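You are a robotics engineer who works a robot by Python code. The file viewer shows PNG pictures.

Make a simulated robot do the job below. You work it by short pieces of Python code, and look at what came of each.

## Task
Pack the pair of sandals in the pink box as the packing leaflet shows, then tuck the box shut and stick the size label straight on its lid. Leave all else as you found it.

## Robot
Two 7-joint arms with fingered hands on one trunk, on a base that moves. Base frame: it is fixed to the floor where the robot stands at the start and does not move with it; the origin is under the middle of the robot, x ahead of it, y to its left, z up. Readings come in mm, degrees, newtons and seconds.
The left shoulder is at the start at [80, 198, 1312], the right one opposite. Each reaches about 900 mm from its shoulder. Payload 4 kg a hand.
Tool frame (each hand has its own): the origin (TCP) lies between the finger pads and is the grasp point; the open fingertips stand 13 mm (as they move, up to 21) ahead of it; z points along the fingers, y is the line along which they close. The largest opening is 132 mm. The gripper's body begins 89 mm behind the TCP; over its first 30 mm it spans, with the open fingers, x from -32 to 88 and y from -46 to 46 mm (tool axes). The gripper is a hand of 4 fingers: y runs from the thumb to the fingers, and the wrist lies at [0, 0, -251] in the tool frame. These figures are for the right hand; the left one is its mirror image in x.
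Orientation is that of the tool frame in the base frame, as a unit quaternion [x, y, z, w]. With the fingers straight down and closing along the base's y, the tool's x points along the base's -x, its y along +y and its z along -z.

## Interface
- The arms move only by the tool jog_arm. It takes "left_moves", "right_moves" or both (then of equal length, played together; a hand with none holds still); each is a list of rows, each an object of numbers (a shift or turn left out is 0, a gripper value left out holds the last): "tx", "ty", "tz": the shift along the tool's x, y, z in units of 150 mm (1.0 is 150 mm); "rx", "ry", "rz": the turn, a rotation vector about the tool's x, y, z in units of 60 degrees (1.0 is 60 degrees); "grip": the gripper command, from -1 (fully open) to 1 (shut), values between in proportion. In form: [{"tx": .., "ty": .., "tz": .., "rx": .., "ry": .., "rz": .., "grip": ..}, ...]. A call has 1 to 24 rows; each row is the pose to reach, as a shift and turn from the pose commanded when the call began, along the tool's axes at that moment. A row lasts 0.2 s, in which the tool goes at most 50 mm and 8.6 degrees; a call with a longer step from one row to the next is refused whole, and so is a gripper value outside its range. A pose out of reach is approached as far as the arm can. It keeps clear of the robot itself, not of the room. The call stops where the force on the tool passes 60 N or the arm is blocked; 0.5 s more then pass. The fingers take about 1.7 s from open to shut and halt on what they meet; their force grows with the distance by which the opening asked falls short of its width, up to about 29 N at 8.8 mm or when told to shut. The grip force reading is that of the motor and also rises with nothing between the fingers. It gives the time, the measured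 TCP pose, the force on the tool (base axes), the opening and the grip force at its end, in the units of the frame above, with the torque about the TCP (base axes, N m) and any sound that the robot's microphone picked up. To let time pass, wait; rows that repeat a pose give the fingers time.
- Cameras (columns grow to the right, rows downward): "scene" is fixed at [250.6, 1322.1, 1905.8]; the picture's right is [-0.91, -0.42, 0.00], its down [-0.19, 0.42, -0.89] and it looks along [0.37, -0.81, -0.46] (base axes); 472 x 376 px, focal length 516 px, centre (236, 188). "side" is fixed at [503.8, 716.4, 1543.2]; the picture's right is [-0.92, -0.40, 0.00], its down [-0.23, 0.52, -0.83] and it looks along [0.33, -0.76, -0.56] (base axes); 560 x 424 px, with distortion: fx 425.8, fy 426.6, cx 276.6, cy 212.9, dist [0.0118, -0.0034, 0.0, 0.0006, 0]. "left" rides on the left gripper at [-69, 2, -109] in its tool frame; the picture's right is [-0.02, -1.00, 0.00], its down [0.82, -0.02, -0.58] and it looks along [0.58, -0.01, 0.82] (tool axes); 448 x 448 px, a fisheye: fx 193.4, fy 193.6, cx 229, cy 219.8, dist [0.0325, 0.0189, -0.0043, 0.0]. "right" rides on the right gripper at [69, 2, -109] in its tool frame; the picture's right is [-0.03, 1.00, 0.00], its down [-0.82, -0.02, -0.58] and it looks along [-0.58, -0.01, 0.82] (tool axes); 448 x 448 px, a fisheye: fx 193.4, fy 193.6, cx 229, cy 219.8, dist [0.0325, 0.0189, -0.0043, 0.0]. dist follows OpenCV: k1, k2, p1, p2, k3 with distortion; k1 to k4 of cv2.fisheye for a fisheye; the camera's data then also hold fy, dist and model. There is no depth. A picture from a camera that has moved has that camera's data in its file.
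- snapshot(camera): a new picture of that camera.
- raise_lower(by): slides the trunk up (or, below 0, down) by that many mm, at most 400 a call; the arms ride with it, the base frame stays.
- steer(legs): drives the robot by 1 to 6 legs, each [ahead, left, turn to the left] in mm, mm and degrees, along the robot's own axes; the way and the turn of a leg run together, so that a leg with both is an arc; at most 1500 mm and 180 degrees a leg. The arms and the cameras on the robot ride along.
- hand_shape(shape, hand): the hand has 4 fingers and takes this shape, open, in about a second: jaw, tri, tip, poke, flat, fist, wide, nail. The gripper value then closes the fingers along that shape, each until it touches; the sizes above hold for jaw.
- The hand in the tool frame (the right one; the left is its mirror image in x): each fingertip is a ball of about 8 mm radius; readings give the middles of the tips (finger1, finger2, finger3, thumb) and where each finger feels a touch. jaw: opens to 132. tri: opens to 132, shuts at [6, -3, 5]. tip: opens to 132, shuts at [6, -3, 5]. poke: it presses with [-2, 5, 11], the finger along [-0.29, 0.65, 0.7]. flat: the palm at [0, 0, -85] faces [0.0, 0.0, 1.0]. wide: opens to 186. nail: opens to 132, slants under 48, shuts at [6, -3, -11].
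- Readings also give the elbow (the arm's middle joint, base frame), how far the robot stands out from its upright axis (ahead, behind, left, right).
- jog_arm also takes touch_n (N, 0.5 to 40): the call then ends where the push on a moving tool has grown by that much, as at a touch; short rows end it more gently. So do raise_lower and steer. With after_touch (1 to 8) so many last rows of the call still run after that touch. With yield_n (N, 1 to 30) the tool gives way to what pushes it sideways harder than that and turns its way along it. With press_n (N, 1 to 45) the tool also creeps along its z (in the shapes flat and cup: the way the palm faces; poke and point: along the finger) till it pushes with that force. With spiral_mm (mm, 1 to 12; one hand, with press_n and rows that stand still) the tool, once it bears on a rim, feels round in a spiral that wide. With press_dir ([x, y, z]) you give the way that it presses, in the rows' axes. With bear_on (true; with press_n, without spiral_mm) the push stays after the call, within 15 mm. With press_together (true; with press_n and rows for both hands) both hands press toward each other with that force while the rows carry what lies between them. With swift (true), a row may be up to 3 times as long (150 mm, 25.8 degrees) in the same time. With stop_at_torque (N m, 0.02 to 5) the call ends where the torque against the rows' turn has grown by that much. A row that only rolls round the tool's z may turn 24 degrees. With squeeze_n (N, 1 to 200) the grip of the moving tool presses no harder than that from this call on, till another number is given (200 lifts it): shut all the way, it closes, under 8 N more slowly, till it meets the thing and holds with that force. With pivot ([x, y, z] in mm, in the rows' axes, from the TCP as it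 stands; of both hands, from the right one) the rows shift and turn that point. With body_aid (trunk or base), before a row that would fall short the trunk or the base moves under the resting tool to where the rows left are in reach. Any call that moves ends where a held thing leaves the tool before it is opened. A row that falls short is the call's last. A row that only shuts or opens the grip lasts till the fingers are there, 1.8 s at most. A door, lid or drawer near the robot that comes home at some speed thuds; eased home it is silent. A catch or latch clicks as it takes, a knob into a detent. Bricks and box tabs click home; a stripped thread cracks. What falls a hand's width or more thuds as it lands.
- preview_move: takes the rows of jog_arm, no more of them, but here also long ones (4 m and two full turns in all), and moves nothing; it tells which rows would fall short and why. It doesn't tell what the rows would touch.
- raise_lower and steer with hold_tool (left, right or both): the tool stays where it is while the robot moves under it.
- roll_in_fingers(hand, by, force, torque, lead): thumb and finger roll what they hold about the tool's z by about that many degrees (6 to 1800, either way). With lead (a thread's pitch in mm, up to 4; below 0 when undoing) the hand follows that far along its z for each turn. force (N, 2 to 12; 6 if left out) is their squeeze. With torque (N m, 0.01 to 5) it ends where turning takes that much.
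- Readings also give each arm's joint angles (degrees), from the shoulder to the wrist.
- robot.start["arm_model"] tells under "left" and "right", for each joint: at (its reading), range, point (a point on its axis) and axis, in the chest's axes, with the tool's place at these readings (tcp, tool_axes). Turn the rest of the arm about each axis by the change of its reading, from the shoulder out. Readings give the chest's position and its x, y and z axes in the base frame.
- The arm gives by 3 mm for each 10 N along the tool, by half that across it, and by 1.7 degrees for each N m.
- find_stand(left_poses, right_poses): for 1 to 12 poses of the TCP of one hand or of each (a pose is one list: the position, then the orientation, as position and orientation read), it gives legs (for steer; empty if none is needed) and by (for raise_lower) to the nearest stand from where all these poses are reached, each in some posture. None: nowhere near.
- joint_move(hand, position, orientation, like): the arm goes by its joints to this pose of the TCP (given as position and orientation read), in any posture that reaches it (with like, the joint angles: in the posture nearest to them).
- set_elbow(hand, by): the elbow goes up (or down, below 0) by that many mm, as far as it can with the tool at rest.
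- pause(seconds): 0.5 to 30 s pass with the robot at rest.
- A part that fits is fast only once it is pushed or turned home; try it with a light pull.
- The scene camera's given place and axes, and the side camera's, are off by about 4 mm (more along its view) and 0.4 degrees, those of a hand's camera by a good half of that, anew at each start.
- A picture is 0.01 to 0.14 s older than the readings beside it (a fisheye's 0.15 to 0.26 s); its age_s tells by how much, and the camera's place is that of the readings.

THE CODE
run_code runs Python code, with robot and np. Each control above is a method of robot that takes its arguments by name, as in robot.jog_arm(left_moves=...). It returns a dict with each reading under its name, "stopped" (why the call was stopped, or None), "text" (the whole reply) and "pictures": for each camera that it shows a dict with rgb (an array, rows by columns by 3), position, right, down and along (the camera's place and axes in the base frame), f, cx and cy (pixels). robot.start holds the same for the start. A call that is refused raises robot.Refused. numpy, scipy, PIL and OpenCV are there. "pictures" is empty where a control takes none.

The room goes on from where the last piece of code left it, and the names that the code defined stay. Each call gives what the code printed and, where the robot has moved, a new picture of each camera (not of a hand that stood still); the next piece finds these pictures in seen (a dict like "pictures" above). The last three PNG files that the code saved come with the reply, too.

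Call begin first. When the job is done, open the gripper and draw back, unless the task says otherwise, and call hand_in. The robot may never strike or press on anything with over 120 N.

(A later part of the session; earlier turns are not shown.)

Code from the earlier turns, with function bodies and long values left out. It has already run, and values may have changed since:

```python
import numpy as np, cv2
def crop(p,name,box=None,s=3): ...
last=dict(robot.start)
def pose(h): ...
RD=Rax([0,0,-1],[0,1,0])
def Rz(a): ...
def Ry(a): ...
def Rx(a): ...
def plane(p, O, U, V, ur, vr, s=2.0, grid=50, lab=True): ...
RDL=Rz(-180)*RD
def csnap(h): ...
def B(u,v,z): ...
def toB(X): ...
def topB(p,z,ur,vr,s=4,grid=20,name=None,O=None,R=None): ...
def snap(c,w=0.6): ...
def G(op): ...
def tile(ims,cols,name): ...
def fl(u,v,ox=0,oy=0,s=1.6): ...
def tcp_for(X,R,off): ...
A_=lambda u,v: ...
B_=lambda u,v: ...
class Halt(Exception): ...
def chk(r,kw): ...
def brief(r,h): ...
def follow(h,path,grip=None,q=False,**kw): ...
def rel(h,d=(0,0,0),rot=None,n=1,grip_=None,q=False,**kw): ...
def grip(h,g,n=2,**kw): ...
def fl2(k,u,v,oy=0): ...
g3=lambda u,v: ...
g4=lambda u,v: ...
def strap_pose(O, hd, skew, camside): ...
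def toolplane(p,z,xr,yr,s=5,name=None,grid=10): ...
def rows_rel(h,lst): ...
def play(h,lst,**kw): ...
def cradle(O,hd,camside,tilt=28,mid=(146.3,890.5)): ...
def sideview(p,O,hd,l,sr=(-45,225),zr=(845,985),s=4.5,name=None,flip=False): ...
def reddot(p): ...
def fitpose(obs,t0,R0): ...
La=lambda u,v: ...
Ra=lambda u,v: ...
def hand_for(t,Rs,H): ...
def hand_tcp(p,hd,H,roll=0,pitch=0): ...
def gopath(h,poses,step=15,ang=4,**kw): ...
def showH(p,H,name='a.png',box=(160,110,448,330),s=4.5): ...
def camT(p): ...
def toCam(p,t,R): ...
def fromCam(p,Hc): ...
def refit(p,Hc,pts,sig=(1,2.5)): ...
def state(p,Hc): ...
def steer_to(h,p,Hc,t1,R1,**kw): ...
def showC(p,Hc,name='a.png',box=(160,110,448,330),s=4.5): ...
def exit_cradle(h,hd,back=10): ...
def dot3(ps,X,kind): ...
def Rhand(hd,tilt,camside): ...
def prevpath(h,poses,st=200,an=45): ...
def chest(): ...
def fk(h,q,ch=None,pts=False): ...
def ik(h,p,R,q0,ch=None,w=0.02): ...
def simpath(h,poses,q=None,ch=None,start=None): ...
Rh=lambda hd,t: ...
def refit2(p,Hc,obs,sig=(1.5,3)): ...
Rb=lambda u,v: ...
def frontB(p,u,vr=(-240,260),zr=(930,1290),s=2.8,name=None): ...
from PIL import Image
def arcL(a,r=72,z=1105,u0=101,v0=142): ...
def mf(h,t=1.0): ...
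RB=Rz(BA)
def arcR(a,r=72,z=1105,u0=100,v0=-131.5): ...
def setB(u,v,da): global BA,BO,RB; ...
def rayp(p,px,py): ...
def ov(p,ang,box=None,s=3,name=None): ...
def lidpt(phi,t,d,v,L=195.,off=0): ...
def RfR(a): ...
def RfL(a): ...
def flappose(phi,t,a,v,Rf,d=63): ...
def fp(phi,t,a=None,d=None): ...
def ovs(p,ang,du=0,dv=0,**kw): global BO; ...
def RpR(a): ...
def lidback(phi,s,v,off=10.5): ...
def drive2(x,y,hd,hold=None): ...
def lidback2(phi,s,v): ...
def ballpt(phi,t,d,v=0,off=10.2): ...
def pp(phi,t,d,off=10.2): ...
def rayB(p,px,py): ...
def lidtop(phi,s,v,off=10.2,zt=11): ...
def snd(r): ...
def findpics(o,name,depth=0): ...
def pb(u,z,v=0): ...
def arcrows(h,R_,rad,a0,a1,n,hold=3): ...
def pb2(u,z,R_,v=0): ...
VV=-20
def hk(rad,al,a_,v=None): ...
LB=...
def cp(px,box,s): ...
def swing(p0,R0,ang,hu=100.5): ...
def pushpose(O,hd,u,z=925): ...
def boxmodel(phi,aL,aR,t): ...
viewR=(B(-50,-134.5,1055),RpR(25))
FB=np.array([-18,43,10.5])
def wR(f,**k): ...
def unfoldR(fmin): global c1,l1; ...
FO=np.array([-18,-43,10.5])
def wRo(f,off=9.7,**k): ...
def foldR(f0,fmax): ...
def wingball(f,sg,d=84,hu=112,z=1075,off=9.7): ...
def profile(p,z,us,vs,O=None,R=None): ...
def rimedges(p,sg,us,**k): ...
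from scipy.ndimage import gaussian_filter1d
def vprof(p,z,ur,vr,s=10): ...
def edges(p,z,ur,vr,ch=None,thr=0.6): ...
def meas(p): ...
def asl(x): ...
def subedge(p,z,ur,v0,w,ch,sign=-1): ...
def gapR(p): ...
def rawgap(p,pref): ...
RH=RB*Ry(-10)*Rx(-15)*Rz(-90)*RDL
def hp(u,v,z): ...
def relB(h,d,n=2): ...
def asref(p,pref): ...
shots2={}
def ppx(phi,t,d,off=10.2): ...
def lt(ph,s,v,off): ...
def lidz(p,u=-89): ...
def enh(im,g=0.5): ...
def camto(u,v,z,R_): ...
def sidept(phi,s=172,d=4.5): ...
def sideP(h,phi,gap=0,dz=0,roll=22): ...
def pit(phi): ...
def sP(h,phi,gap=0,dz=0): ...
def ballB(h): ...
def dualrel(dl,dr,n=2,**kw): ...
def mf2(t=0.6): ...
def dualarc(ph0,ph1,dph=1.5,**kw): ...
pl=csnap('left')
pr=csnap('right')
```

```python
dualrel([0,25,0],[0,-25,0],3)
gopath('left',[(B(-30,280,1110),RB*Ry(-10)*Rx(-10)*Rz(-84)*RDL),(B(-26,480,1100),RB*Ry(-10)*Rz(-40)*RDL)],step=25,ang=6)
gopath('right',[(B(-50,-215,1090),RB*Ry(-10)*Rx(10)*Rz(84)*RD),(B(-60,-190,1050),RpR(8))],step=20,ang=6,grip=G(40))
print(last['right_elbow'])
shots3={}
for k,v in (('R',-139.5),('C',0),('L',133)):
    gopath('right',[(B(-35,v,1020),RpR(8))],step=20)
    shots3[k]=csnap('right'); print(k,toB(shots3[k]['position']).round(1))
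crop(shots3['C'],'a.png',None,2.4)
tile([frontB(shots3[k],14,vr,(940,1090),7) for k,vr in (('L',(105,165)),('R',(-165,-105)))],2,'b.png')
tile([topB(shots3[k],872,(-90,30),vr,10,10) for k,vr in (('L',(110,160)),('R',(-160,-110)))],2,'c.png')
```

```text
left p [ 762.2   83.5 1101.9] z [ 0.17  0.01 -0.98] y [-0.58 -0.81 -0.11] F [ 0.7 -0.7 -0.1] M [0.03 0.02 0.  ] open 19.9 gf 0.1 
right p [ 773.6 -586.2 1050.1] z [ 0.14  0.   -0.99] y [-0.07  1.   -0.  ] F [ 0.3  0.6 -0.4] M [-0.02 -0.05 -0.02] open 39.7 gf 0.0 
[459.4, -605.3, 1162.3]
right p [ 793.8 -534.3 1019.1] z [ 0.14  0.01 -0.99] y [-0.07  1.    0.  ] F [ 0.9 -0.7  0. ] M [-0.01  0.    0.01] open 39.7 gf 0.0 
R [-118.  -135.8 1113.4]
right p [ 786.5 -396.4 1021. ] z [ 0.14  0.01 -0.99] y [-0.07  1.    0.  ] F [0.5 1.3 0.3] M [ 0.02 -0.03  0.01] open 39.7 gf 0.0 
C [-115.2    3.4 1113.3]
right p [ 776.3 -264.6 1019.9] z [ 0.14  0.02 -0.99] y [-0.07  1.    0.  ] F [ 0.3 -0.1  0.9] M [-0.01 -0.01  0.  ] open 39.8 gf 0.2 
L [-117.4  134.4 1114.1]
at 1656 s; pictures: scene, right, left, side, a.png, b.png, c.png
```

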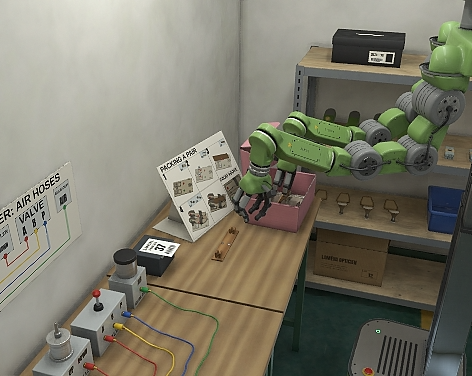

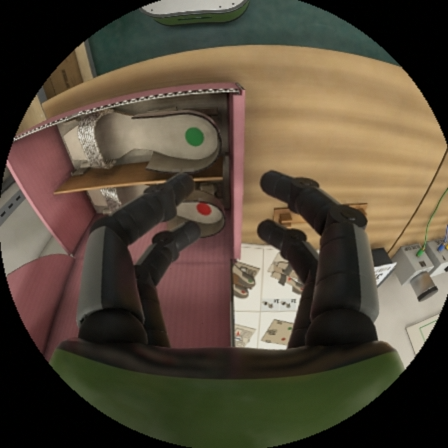

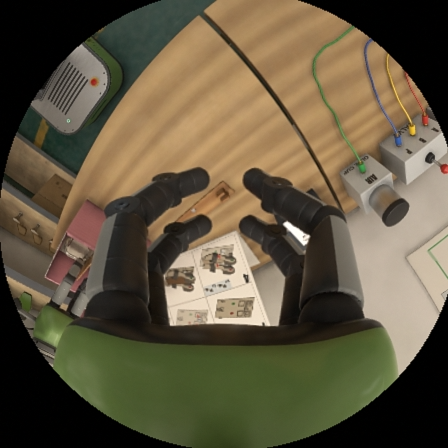

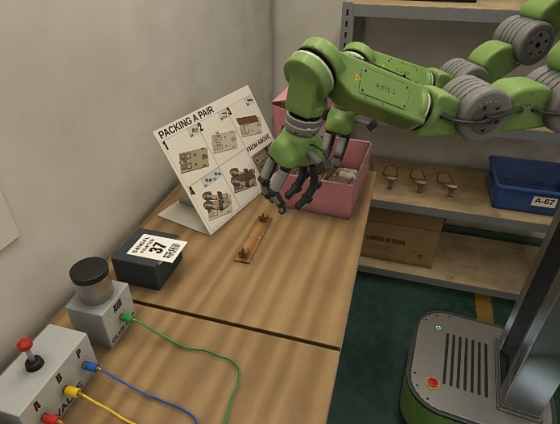

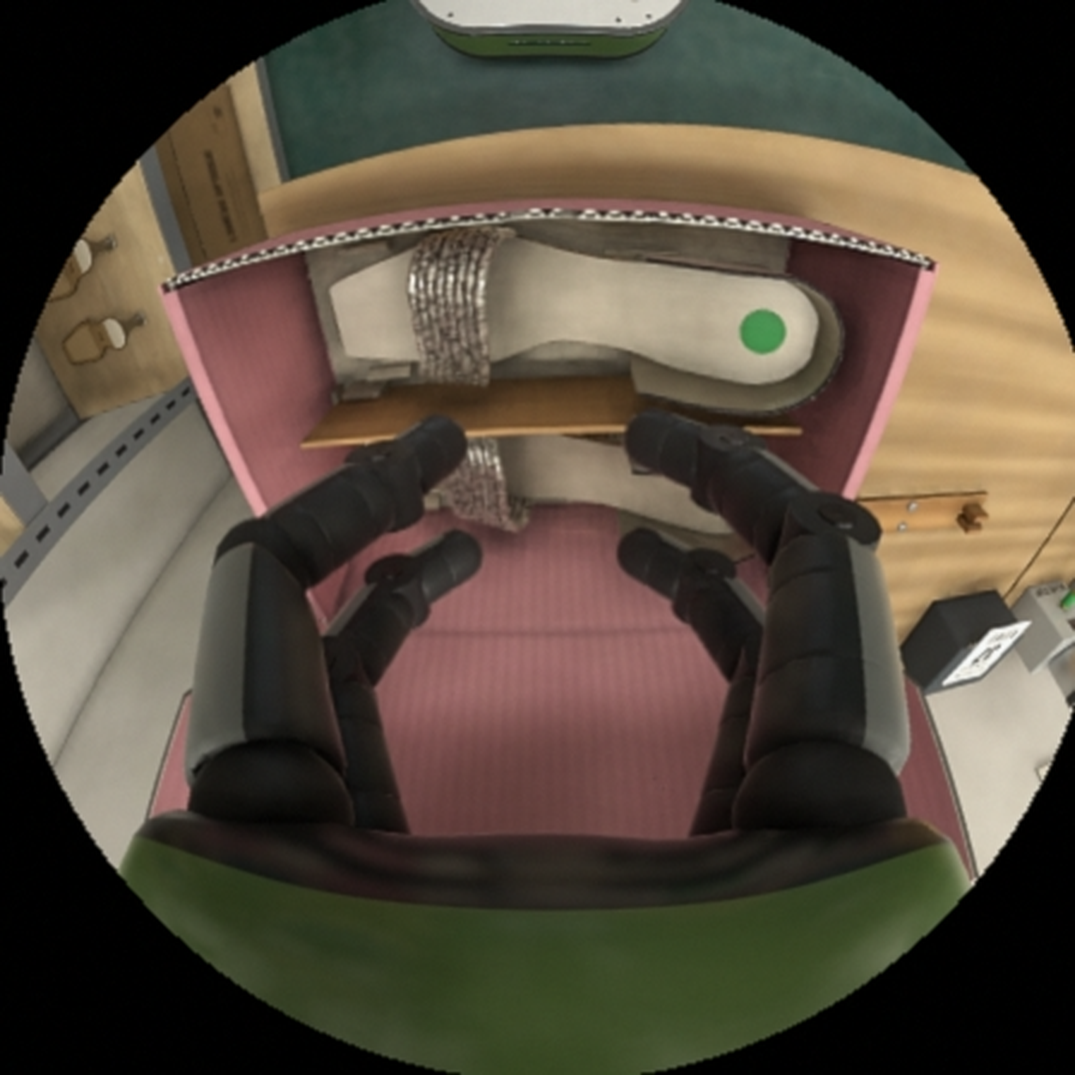

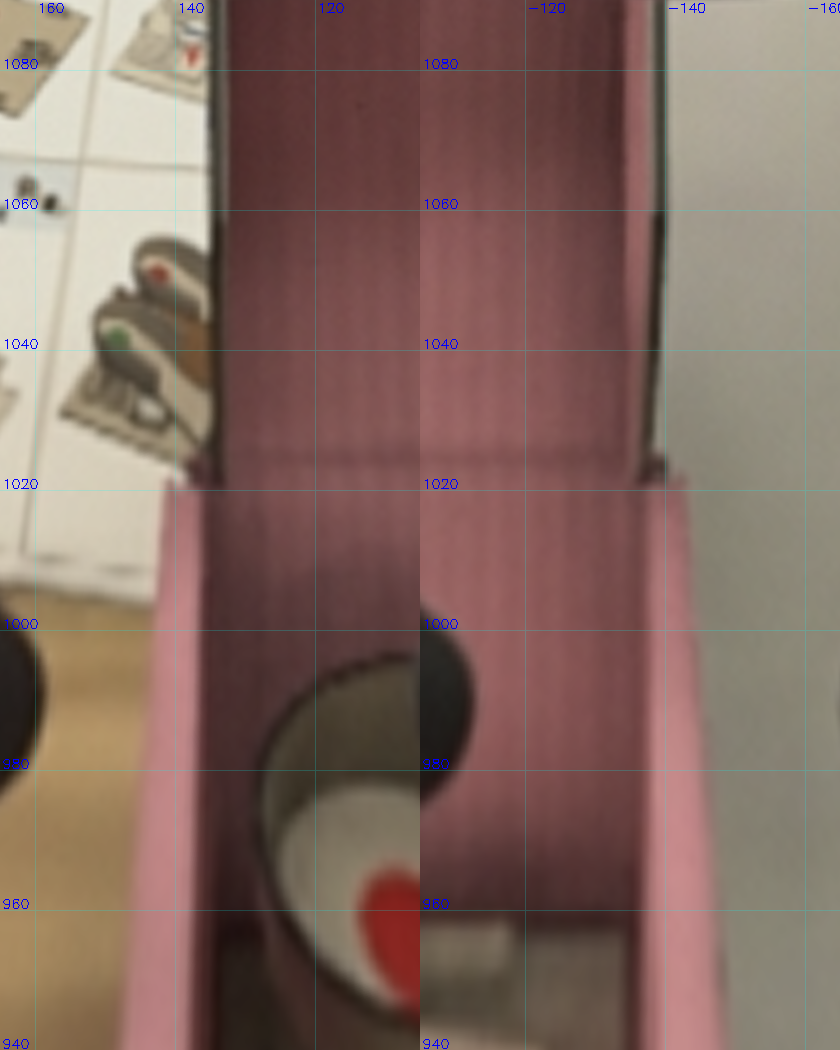

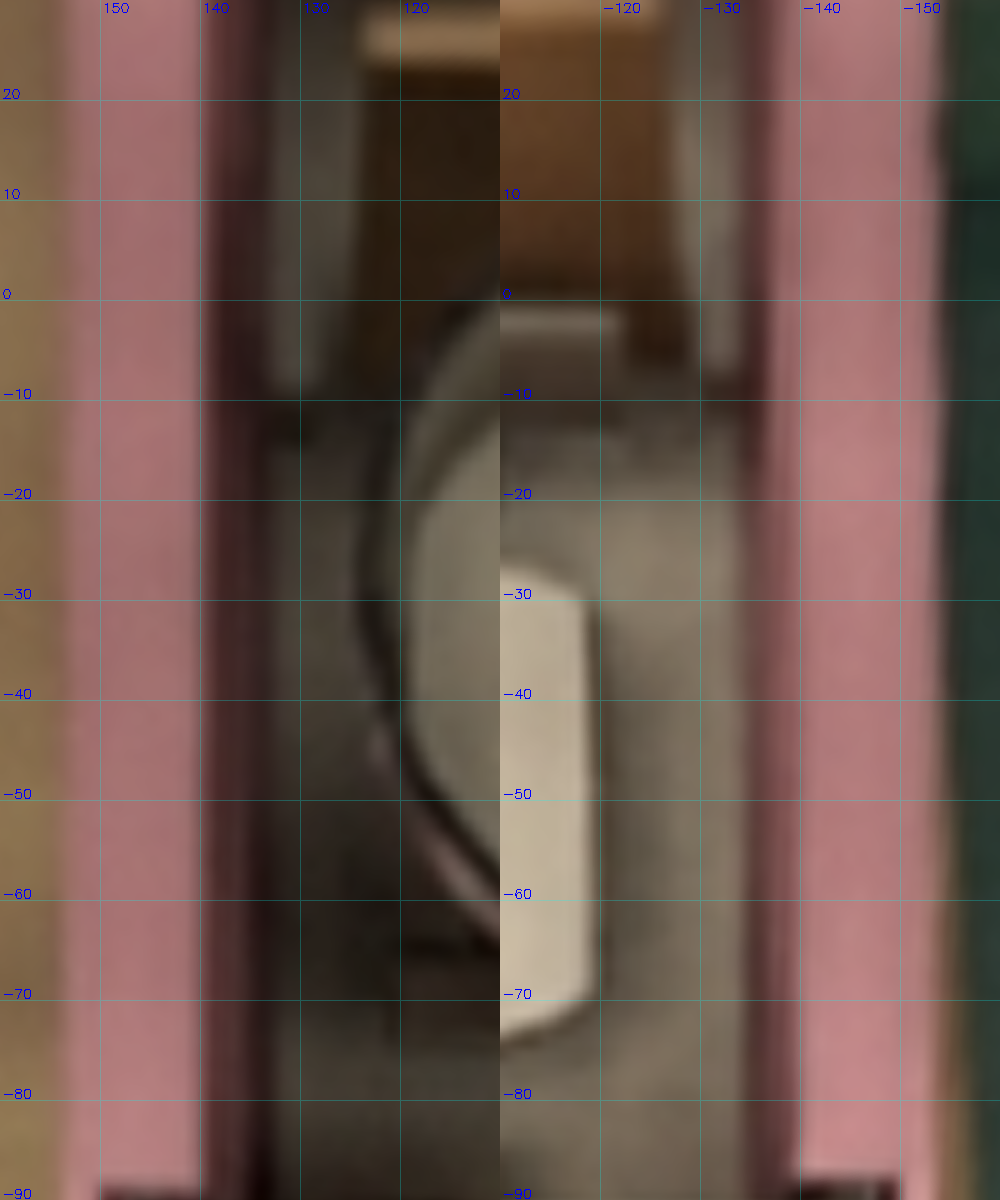

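```python
print(FB,FO,LB,VV, toB(viewR[0]), (RB.inv()*viewR[1]).as_matrix().round(2))
for n in ['RW','RWR']:
    if n in globals(): print(n,(RB.inv()*globals()[n]).as_matrix().round(2))
print((RB.inv()*wR(90)[1]).as_matrix().round(2), toB(wR(90)[0]))
```

```text
[-18.   43.   10.5] [-18.  -43.   10.5] [ 0.  13.   5.3] -20 [ -50.  -134.5 1055. ] [[-0.91  0.    0.42]
 [ 0.    1.    0.  ]
 [-0.42  0.   -0.91]]
RW [[-0.87  0.    0.5 ]
 [ 0.    1.   -0.  ]
 [-0.5   0.   -0.87]]
[[-0.87  0.    0.5 ]
 [ 0.    1.   -0.  ]
 [-0.5   0.   -0.87]] [   7.16 -167.8  1075.09]
at 1656 s; pictures: none, as the robot has not moved
```

```python
RW=RpR(30)
FT=np.array([-18,-43,10.5])
def wLr(f,**k):
    k.setdefault('hu',117.5)
    return (wingball(f,1,**k)-RW.apply(FT),RW)
def fprof(p,u,vr,zr,s=10):
    im=plane(p,B(u,0,0),RB.apply([0,-1,0]),[0,0,-1],(-vr[1],-vr[0]),(-zr[1],-zr[0]),s).astype(float)
    return vr[1]-(np.arange(im.shape[1])+.5)/s, im.mean(0)
def wingmeas(p,sg):
    vr=(124,156) if sg>0 else (-156,-124)
    vs,a=fprof(p,16,vr,(1072,1084)); d=gaussian_filter1d(a[:,1],3,order=1)*(-sg)
    tip=vs[np.argmax(d)]
    vs,a=fprof(p,16,vr,(958,966)); g=gaussian_filter1d(a[:,0],3,order=1)*(-sg)
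    m=np.abs(np.abs(vs)-137.5)<3.5; rim=vs[np.argmax(np.where(m,g,-1e9))]
    return round(float(tip),1),round(float(rim),1),round(float((tip-rim)*sg),1),toB(p['position'])[1].round(1)
print(wingmeas(shots3['L'],1),wingmeas(shots3['R'],-1),wingmeas(shots2['L'][0],1),wingmeas(shots2['R'][0],-1))
viewL=(B(-35,133,1020),RpR(8))
prevpath('right',[wLr(90,d=135,off=22),wLr(90,off=22),wLr(74)])
print(toB(wLr(90,d=135,off=22)[0]))
```

```text
(135.2, 137.2, -2.0, np.float64(134.4)) (-140.2, -137.4, 2.8, np.float64(-135.8)) (138.3, 137.9, 0.4, np.float64(139.8)) (-140.2, -134.8, 5.5, np.float64(-130.3))
[1, 2, 3] every row is in reach
[ -38.34  155.5  1075.09]
at 1656 s; pictures: scene, side
```

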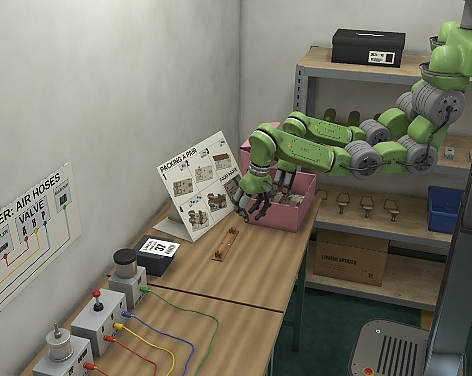

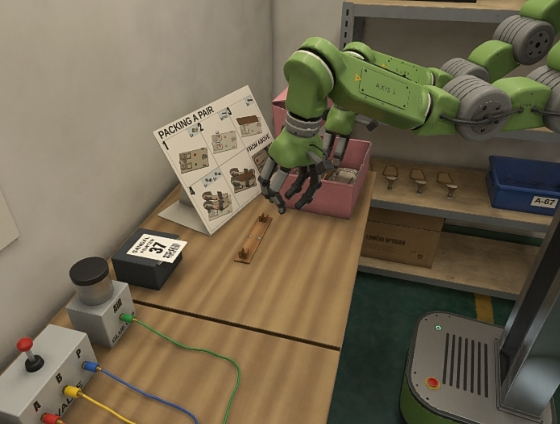

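```python
def unfoldL(fmin):
    gopath('right',[wLr(90,d=135,off=22)],step=12,ang=5,grip=G(70))
    gopath('right',[wLr(90,off=22)],step=8,touch_n=3)
    gopath('right',[wLr(f) for f in list(np.arange(90,fmin+2,-3))+[fmin+2]],step=4,touch_n=4)
    gopath('right',[wLr(fmin+1),wLr(fmin)],step=1)
    mf('right',0.6); pR,RR=pose('right'); b=toB(pR+RR.apply(FT)); print('ball',b.round(1),toB(wingball(fmin,1,hu=117.5)).round(1))
    gopath('right',[wLr(f) for f in np.arange(fmin+4,92,4)]+[wLr(90,off=20),wLr(90,d=135,off=22)],step=8,ang=5)
    gopath('right',[viewL],step=12,ang=5,grip=G(40))
    p=csnap('right'); print(wingmeas(p,1)); return p
p=unfoldL(79)
frontB(p,14,(105,165),(940,1090),6,'a.png')
```

```text
right p [ 770.1 -239.4 1077.4] z [ 0.5   0.03 -0.86] y [-0.07  1.   -0.  ] F [ 0.3 -0.4 -0.4] M [-0.01 -0.03  0.03] open 69.5 gf 0.1 
right p [ 823.3 -238.9 1073.6] z [ 0.5   0.03 -0.86] y [-0.07  1.    0.  ] F [-0.2  0.4 -0.5] M [ 0.   -0.01 -0.02] open 69.5 gf 0.1 
right p [ 820.5 -211.4 1076.8] z [ 0.49  0.04 -0.87] y [-0.07  1.    0.  ] F [-0.4 -0.8  0.2] M [ 0.03 -0.02 -0.01] open 70.0 gf 0.0 
right p [ 819.9 -209.7 1074.6] z [ 0.5   0.04 -0.86] y [-0.07  1.    0.  ] F [1.  1.1 0.6] M [ 0.02  0.05 -0.02] open 70.0 gf 0.2 
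  mean [-0.11, -0.2, -0.12] M [0.02, 0.02, 0.0] op 70.0 touch None
ball [  33.   140.2 1074.5] [  33.2  141.  1075. ]
right p [ 771.  -237.8 1075.4] z [ 0.5   0.04 -0.86] y [-0.08  1.    0.  ] F [-0.6  0.   0.4] M [ 0.04 -0.03  0.03] open 70.0 gf 0.0 
right p [ 775.4 -264.4 1019.2] z [ 0.14  0.   -0.99] y [-0.07  1.   -0.01] F [-0.4  0.6  0. ] M [0.   0.   0.03] open 39.7 gf 0.1 
(153.2, 138.9, 14.3, np.float64(136.8))
at 1669 s; pictures: scene, side, a.png
```

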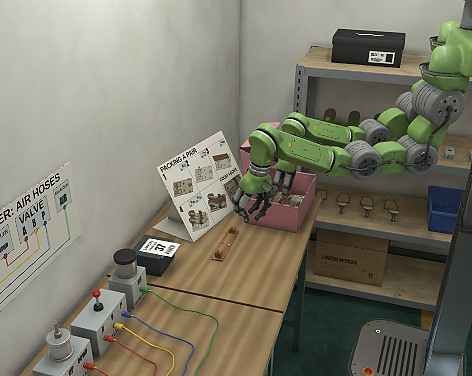

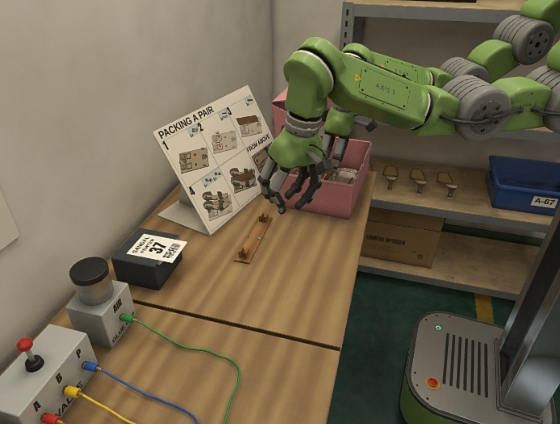

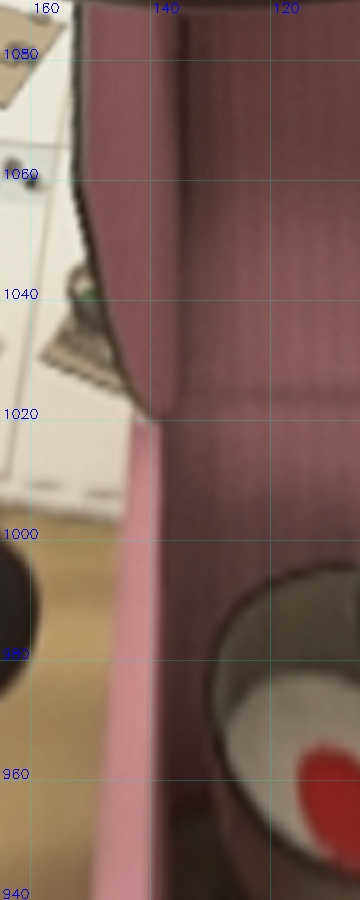

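```python
FI=np.array([-18,43,10.5])
def wLo(f,off=9.7,**k):
    k.setdefault('hu',117.5)
    return (wingball(f,1,off=-off,**k)-RW.apply(FI),RW)
def cycleL(fmin,fmax,f0=82):
    gopath('right',[wLr(f0,d=135,off=26)],step=12,ang=5,grip=G(70))
    gopath('right',[wLr(f0,off=26)],step=8,touch_n=3)
    if fmin<f0:
        gopath('right',[wLr(f) for f in list(np.arange(f0,fmin+2,-3))+[fmin+2]],step=4,touch_n=4)
        gopath('right',[wLr(fmin+1),wLr(fmin)],step=1)
        r=mf('right',0.6); pR,RR=pose('right'); b=toB(pR+RR.apply(FT)); print('ball',b.round(1),toB(wingball(fmin,1,hu=117.5)).round(1))
        gopath('right',[wLr(f) for f in np.arange(fmin+4,84,4)],step=6)
    gopath('right',[wLo(f) for f in list(np.arange(min(f0,80),fmax-2,4))+[fmax-2]],step=5,touch_n=4)
    gopath('right',[wLo(fmax-1),wLo(fmax)],step=1)
    r=mf('right',0.6); pR,RR=pose('right'); b=toB(pR+RR.apply(FI)); print('ball',b.round(1),toB(wingball(fmax,1,hu=117.5,off=-9.7)).round(1))
    gopath('right',[wLo(f) for f in np.arange(fmax-3,79,-3)]+[wLo(80,off=20),wLo(80,d=135,off=22)],step=5,ang=5)
    gopath('right',[viewL],step=12,ang=5,grip=G(40))
    p=csnap('right'); print(wingmeas(p,1)); return p
p=cycleL(67,100)
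frontB(p,14,(105,165),(940,1090),6,'a.png')
```

```text
right p [ 767.9 -226.4 1075.6] z [ 0.5   0.03 -0.87] y [-0.07  1.   -0.  ] F [0.  0.4 0.2] M [-0.03  0.01  0.  ] open 69.5 gf 0.1 
right p [ 821.3 -229.2 1073.4] z [ 0.5   0.03 -0.87] y [-0.07  1.   -0.  ] F [ 0.4  0.9 -0.1] M [ 0.04 -0.01  0.  ] open 69.5 gf 0.1 
right p [ 820.7 -195.3 1075.8] z [ 0.5   0.03 -0.86] y [-0.07  1.    0.  ] F [ 0.  -0.3 -0.4] M [-0.01  0.01  0.  ] open 69.4 gf 0.1 
    touch [None, None, [-20.3, -35.6, 6.2], None]
right p [ 822.2 -189.4 1075. ] z [ 0.49  0.04 -0.87] y [-0.07  1.    0.01] F [ 0.4 -0.9 -0.6] M [ 0.    0.02 -0.01] open 69.9 gf 0.0 
    touch [None, None, [-21.3, -36.6, 7.3], None]
  mean [0.07, -0.4, 0.11] M [-0.01, 0.0, -0.01] op 69.6 touch [None, None, [-21.2, -36.4, 8.0], None]
ball [  36.6  160.2 1074.5] [  36.4  158.4 1075. ]
right p [ 820.8 -215.1 1076. ] z [ 0.5   0.03 -0.86] y [-0.08  1.   -0.01] F [-0.4  0.7  1.1] M [ 0.01 -0.01  0.  ] open 69.2 gf 0.0 
right p [ 826.3 -303.6 1076.3] z [ 0.5   0.03 -0.87] y [-0.07  1.   -0.  ] F [-0.1  0.7  0.1] M [ 0.01  0.   -0.01] open 69.8 gf 0.1 
    touch [None, [-19.1, 36.2, 6.0], None, None]
right p [ 826.9 -304.9 1072.5] z [ 0.5   0.03 -0.87] y [-0.07  1.   -0.  ] F [-0.9 -0.4  0.5] M [ 0.03  0.   -0.01] open 69.8 gf 0.1 
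    touch [None, [-18.9, 36.0, 6.3], None, None]
  mean [0.08, 0.71, -0.04] M [-0.03, 0.02, -0.02] op 69.8 touch [None, [-18.6, 35.7, 6.4], None, None]
ball [  33.3  130.6 1072.3] [  33.1  129.5 1075. ]
right p [ 777.6 -261.3 1075.9] z [ 0.5   0.03 -0.86] y [-0.07  1.    0.  ] F [ 0.2 -0.4  0.2] M [-0.03 -0.01  0.02] open 69.3 gf 0.1 
right p [ 777.6 -261.2 1022.1] z [ 0.14  0.02 -0.99] y [-0.07  1.    0.01] F [0.5 0.2 0.5] M [-0.03  0.01 -0.01] open 40.0 gf 0.1 
(137.2, 137.2, 0.0, np.float64(137.3))
at 1692 s; pictures: scene, right, side, a.png
```

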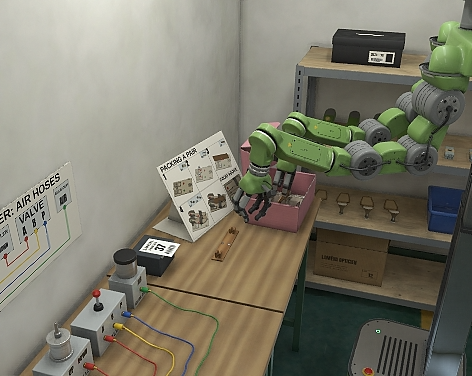

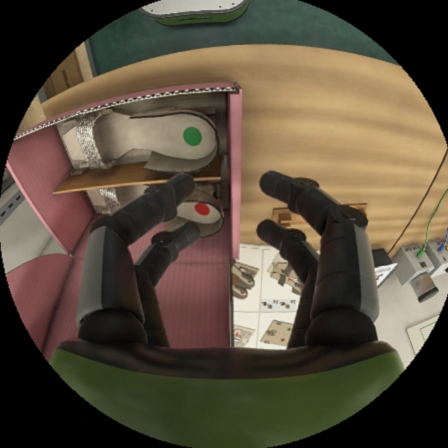

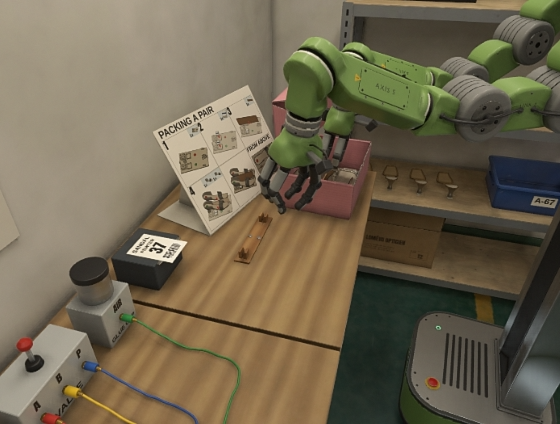

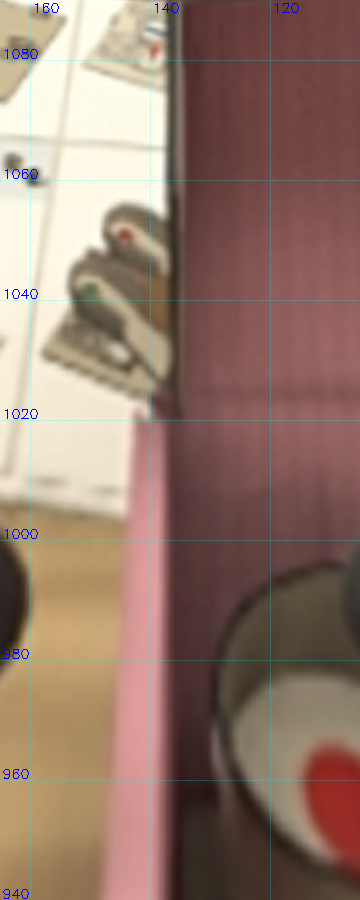

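```python
p=cycleL(63.5,98,88)
frontB(p,14,(105,165),(940,1090),6,'a.png')
```

```text
right p [ 769.6 -240.5 1075.7] z [ 0.5   0.03 -0.87] y [-0.07  1.   -0.  ] F [-1.1 -0.5 -0.2] M [-0.04  0.   -0.01] open 68.9 gf 0.1 
right p [ 822.7 -238.  1074.5] z [ 0.5   0.04 -0.87] y [-0.07  1.    0.01] F [-0.3  0.1 -0.3] M [-0.01  0.01  0.02] open 68.9 gf 0.0 
right p [ 822.7 -188.9 1073.1] z [ 0.5   0.03 -0.86] y [-0.07  1.   -0.  ] F [-0.7  0.1  0.5] M [ 0.03  0.02 -0.06] open 68.9 gf 0.1 
    touch [None, None, [-20.4, -35.5, 6.8], None]
right p [ 823.2 -185.6 1077. ] z [ 0.5   0.03 -0.86] y [-0.07  1.   -0.  ] F [ 0.1 -1.4  0.1] M [ 0.03 -0.03  0.01] open 69.4 gf 0.0 
    touch [None, None, [-20.6, -36.9, 6.8], None]
  mean [0.19, -0.58, 0.29] M [0.01, 0.0, -0.02] op 69.2 touch [None, None, [-21.1, -35.2, 7.0], None]
ball [  37.8  163.9 1077.1] [  38.   163.3 1075. ]
right p [ 821.2 -216.2 1074.7] z [ 0.5   0.04 -0.87] y [-0.08  1.    0.  ] F [ 0.3 -0.7 -0.2] M [ 0.02  0.04 -0.01] open 69.1 gf 0.2 
right p [ 825.6 -300.  1076.1] z [ 0.5   0.04 -0.87] y [-0.07  1.    0.  ] F [ 0.7 -0.4  0. ] M [ 0.    0.01 -0.03] open 69.1 gf 0.1 
    touch [None, [-18.6, 35.3, 4.8], None, None]
right p [ 825.7 -302.4 1074.5] z [ 0.5   0.03 -0.87] y [-0.07  1.   -0.01] F [0.  0.8 0. ] M [-0.02 -0.01  0.  ] open 69.3 gf 0.1 
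    touch [None, [-18.4, 35.6, 6.0], None, None]
  mean [-0.26, 0.01, -0.08] M [-0.02, 0.02, 0.04] op 69.3 touch [None, [-19.6, 35.7, 5.5], None, None]
ball [  32.4  133.2 1074.2] [  33.   132.4 1075. ]
right p [ 779.3 -259.3 1073.9] z [ 0.5   0.04 -0.87] y [-0.08  1.    0.  ] F [ 0.2 -0.2  0.6] M [-0.01  0.    0.02] open 69.2 gf 0.0 
right p [ 775.8 -264.  1021.2] z [ 0.14  0.01 -0.99] y [-0.07  1.   -0.  ] F [-0.4  0.  -1. ] M [0.01 0.   0.  ] open 38.0 gf 0.1 
(140.8, 137.8, 3.0, np.float64(135.7))
at 1717 s; pictures: scene, side, a.png
```

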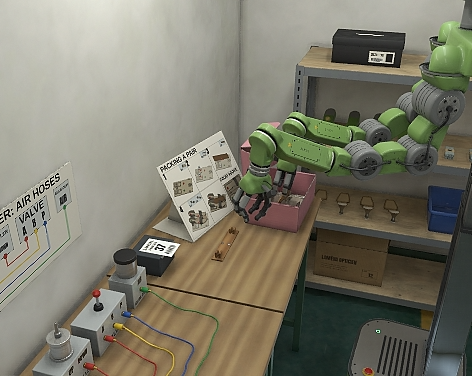

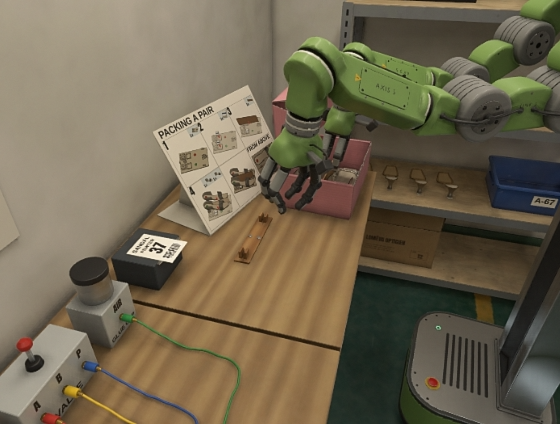

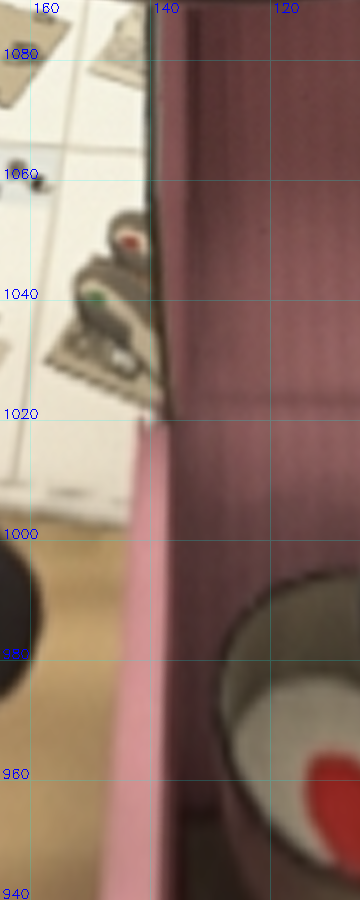

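```python
RN=RfR(8)
gopath('right',[(B(-25,0,1021),RpR(10)),(B(-22,0,1021),RN)],step=20,ang=6,grip=G(22))
gopath('right',[(B(-6,5,965),RN)],step=12)
path=[(B(-35,330,1085),RH),hp(-35,170,1020),hp(-35,142.0,985)]
gopath('left',path[:1],step=30,ang=6,grip=G(3))
gopath('left',path[1:],step=15,grip=G(3))
p1=csnap('right'); crop(p1,'a.png',None,2.4)
topB(p1,927.5,(-120,110),(-160,160),4,20,'b.png')
print(gapR(p1))
```

```text
right p [ 798.4 -395.1 1021. ] z [ 0.14  0.01 -0.99] y [-0.99 -0.07 -0.14] F [ 0.2 -0.6  0.5] M [0.01 0.   0.  ] open 21.6 gf 0.1 
right p [ 814.5 -388.8  965.4] z [ 0.14  0.01 -0.99] y [-0.99 -0.07 -0.14] F [ 0.1  0.3 -0.7] M [-0.03  0.01  0.  ] open 21.6 gf 0.1 
left p [ 761.1  -66.3 1084.6] z [ 0.18 -0.24 -0.95] y [-0.98 -0.07 -0.17] F [0.5 0.  0.1] M [ 0.   -0.01  0.03] open 3.6 gf 0.1 
left p [ 775.4 -236.6  984.7] z [ 0.18 -0.25 -0.95] y [-0.98 -0.07 -0.17] F [ 1.  -1.1 -1.2] M [0.01 0.03 0.  ] open 3.6 gf 0.0 
([(-133.2, -134.8, 1.7), (-132.8, -135.2, 2.5)], -82.1)
at 1730 s; pictures: scene, right, left, side, a.png, b.png
```

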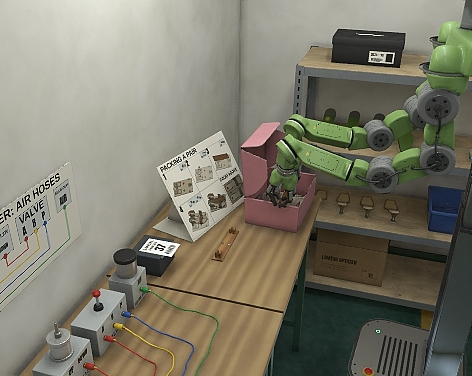

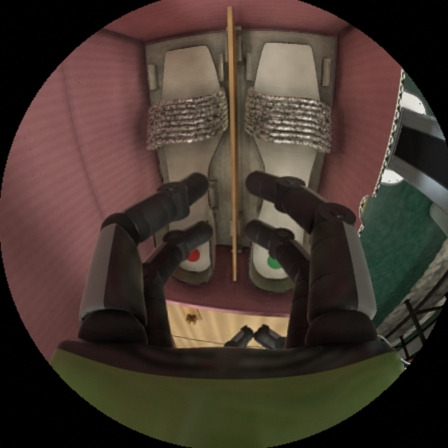

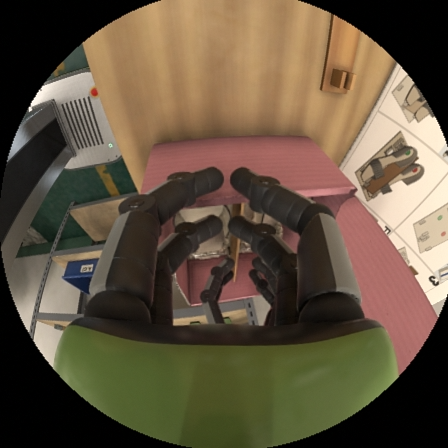

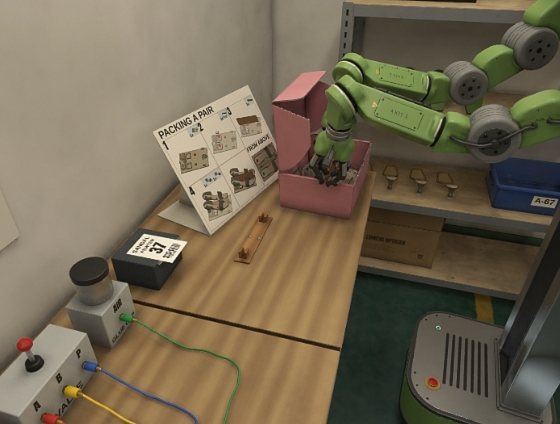

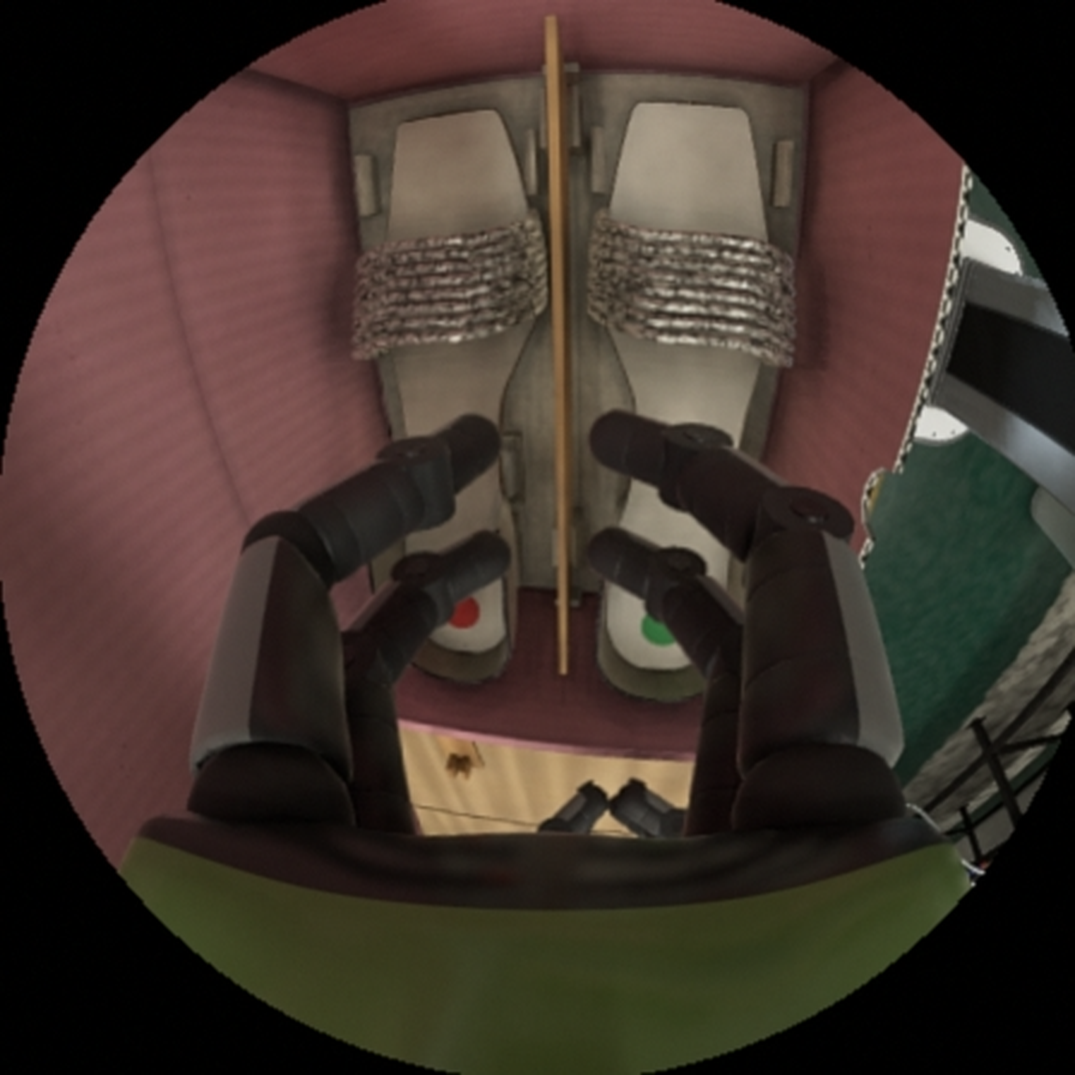

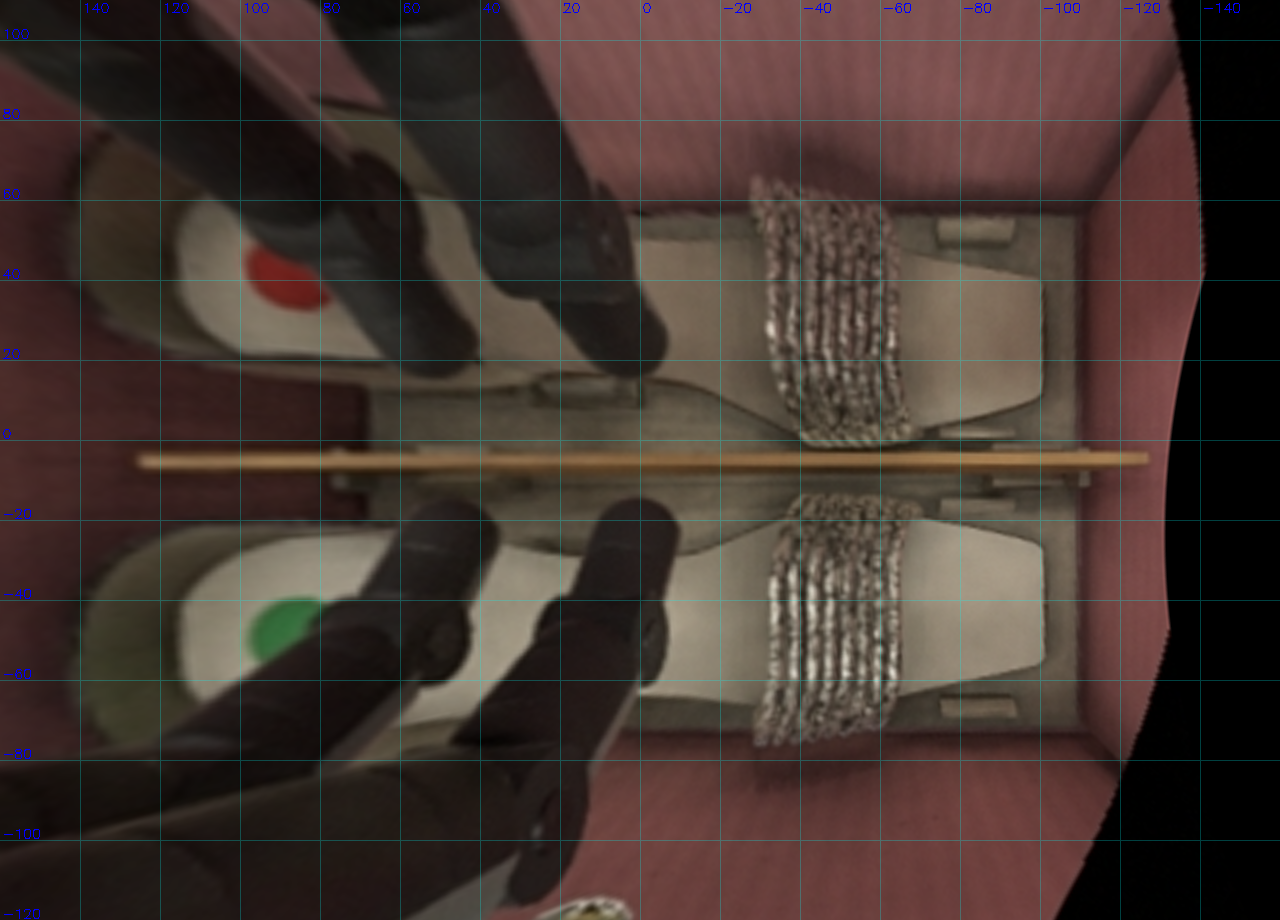

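```python
gopath('left',[hp(-35,142.0,976)],step=4)
gopath('left',[hp(-35,142.0,964)],step=1.2,touch_n=4)
relB('left',[0,0,-3.0],3); mf('left',0.6)
gopath('right',[(B(-5.2,3,945),RN)],step=8)
gopath('right',[(B(-5.2,3,926),RN)],step=4,touch_n=2.0)
p=csnap('right'); topB(p,927.5,(-50,50),(-60,60),8,10,'b.png')
print(gapR(p),toB(pose('right')[0]))
```

```text
left p [ 774.4 -235.2  976. ] z [ 0.19 -0.25 -0.95] y [-0.98 -0.07 -0.18] F [-0.3 -0.6 -0.1] M [ 0.01 -0.01  0.01] open 3.6 gf 0.1 
left p [ 775.3 -234.9  972.2] z [ 0.19 -0.25 -0.95] y [-0.98 -0.07 -0.18] F [0.4 0.6 1.7] M [-0.03  0.02  0.02] open 3.0 gf 0.0 STOP: stopped in row 7 (left hand): the force on the tool changed by as much as was asked; the commanded pose now li
    touch [None, [14.4, 7.3, 13.4], None, None]
  mean [-0.51, -0.28, 3.55] M [-0.1, 0.03, 0.0] op 3.7 touch [None, [13.9, 7.6, 14.3], None, None]
right p [ 815.4 -389.7  946.3] z [ 0.14  0.01 -0.99] y [-0.99 -0.07 -0.14] F [ 0.6  0.  -1. ] M [-0.04 -0.01  0.03] open 21.6 gf 0.1 
right p [ 815.3 -391.6  925.5] z [ 0.14  0.01 -0.99] y [-0.99 -0.06 -0.14] F [-0.4  0.4  0.6] M [-0.05 -0.01  0.01] open 21.6 gf 0.1 
([(-122.5, -129.3, 6.9), (-133.3, -135.7, 2.3)], -82.8) [ -5.21   1.96 925.7 ]
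at 1738 s; pictures: scene, right, left, side, b.png
```

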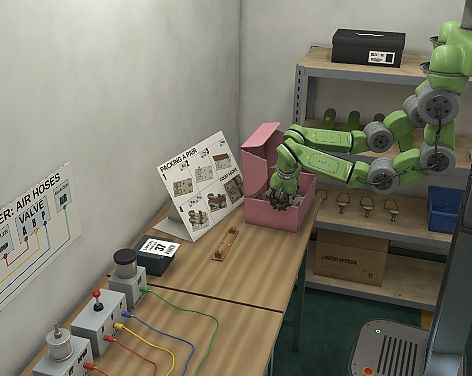

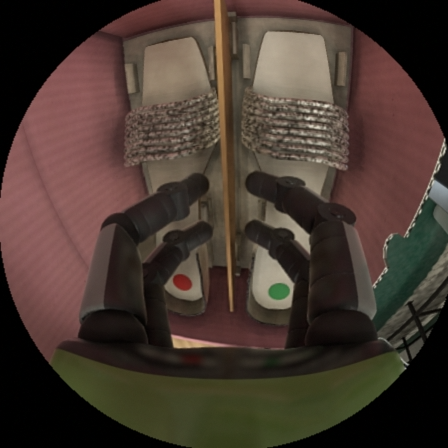

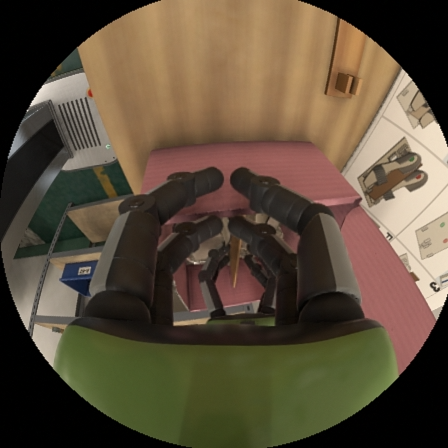

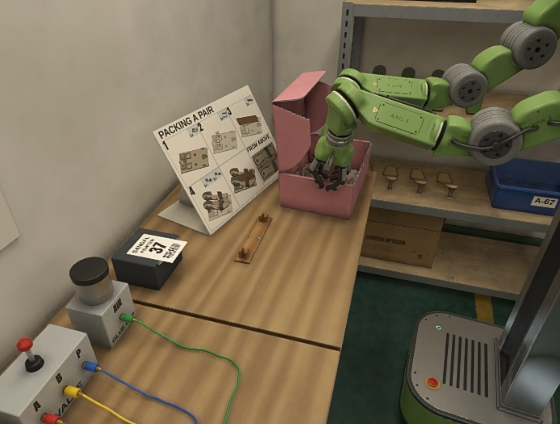

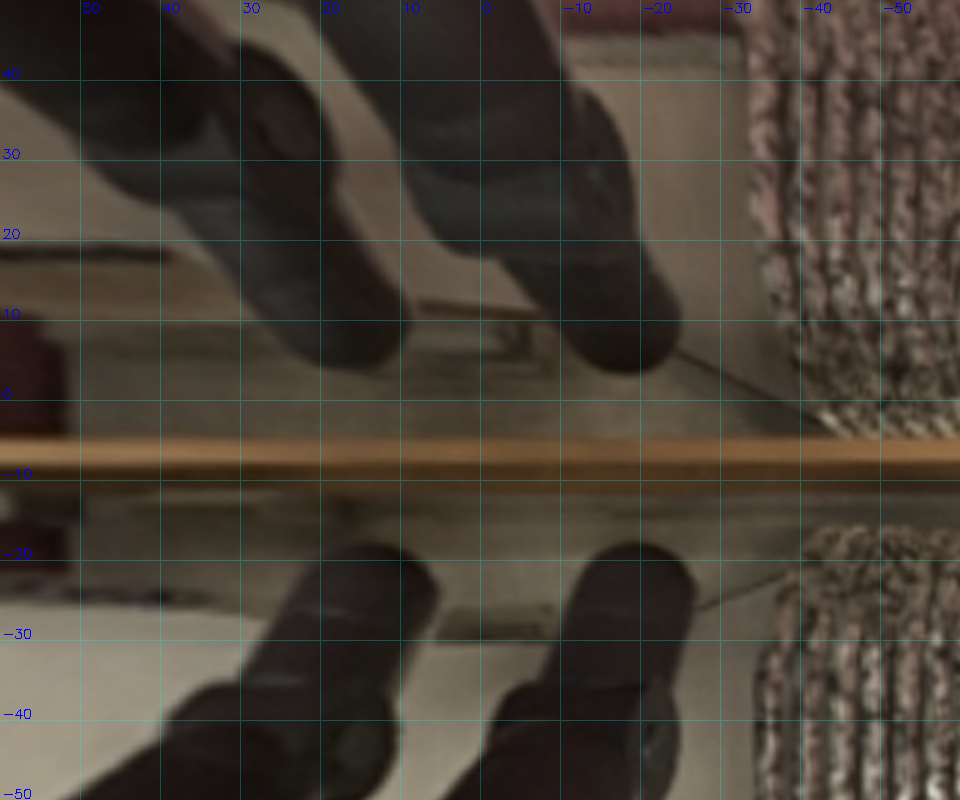

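```python
relB('left',[0,0,-2.5],3); mf('left',0.6)
relB('right',[0.7,0,0])
grip('right',G(8),2,squeeze_n=10)
grip('right',G(0),4,squeeze_n=10)
relB('right',[3.5,0,0],4); mf('right',0.6)
q0=csnap('right'); print(gapR(q0))
def sigs(p):
    q=asref(p,q0)
    a=plane(q,B(98,0,0),RB.apply([0,-1,0]),[0,0,-1],(60,125),(-925,-885),8).astype(float)
    b=plane(q,B(-100,0,0),RB.apply([0,-1,0]),[0,0,-1],(60,125),(-925,-885),8).astype(float)
    c=topB(q,866,(80,94),(-125,-65),8,0).astype(float)
    d=topB(q,866,(-94,-82),(-125,-65),8,0).astype(float)
    return a,b,c,d
S=sigs(q0)
Image.fromarray(np.vstack([np.clip((x[:,:480]-x.mean())*4+128,0,255).astype(np.uint8) for x in S])).save('a.png')
topB(q0,856,(-100,100),(-150,-70),6,10,'c.png')
```

```text
mean [-1.89, -0.12, 7.24] M [-0.14, 0.04, -0.02] op 3.3 touch [None, [14.2, 7.4, 14.0], None, None]
right p [ 815.7 -391.8  927.3] z [ 0.14  0.01 -0.99] y [-0.99 -0.06 -0.14] F [-0.6 -0.9  0.1] M [ 0.   -0.02 -0.01] open 8.5 gf 0.0 
right p [ 816.8 -390.9  926.4] z [ 0.14  0.01 -0.99] y [-0.99 -0.06 -0.14] F [-0.3 -0.6 -1. ] M [-0.01  0.06  0.02] open 0.2 gf 9.9 
    touch [[18.2, 1.4, 4.9], [-18.3, 2.4, 5.5], [-17.9, -2.1, 4.4], [18.1, -2.6, 4.2]]
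  mean [-0.72, 0.41, 0.12] M [0.0, 0.05, 0.03] op 0.2 touch [[17.5, 1.9, 4.3], [-17.8, 1.7, 6.9], [-18.1, -1.9, 4.3], [18.5, -2.7, 5.5]]
([(-122.7, -129.6, 6.9), (-133.6, -135.8, 2.3)], -82.8)
at 1746 s; pictures: scene, right, side, a.png, c.png
```

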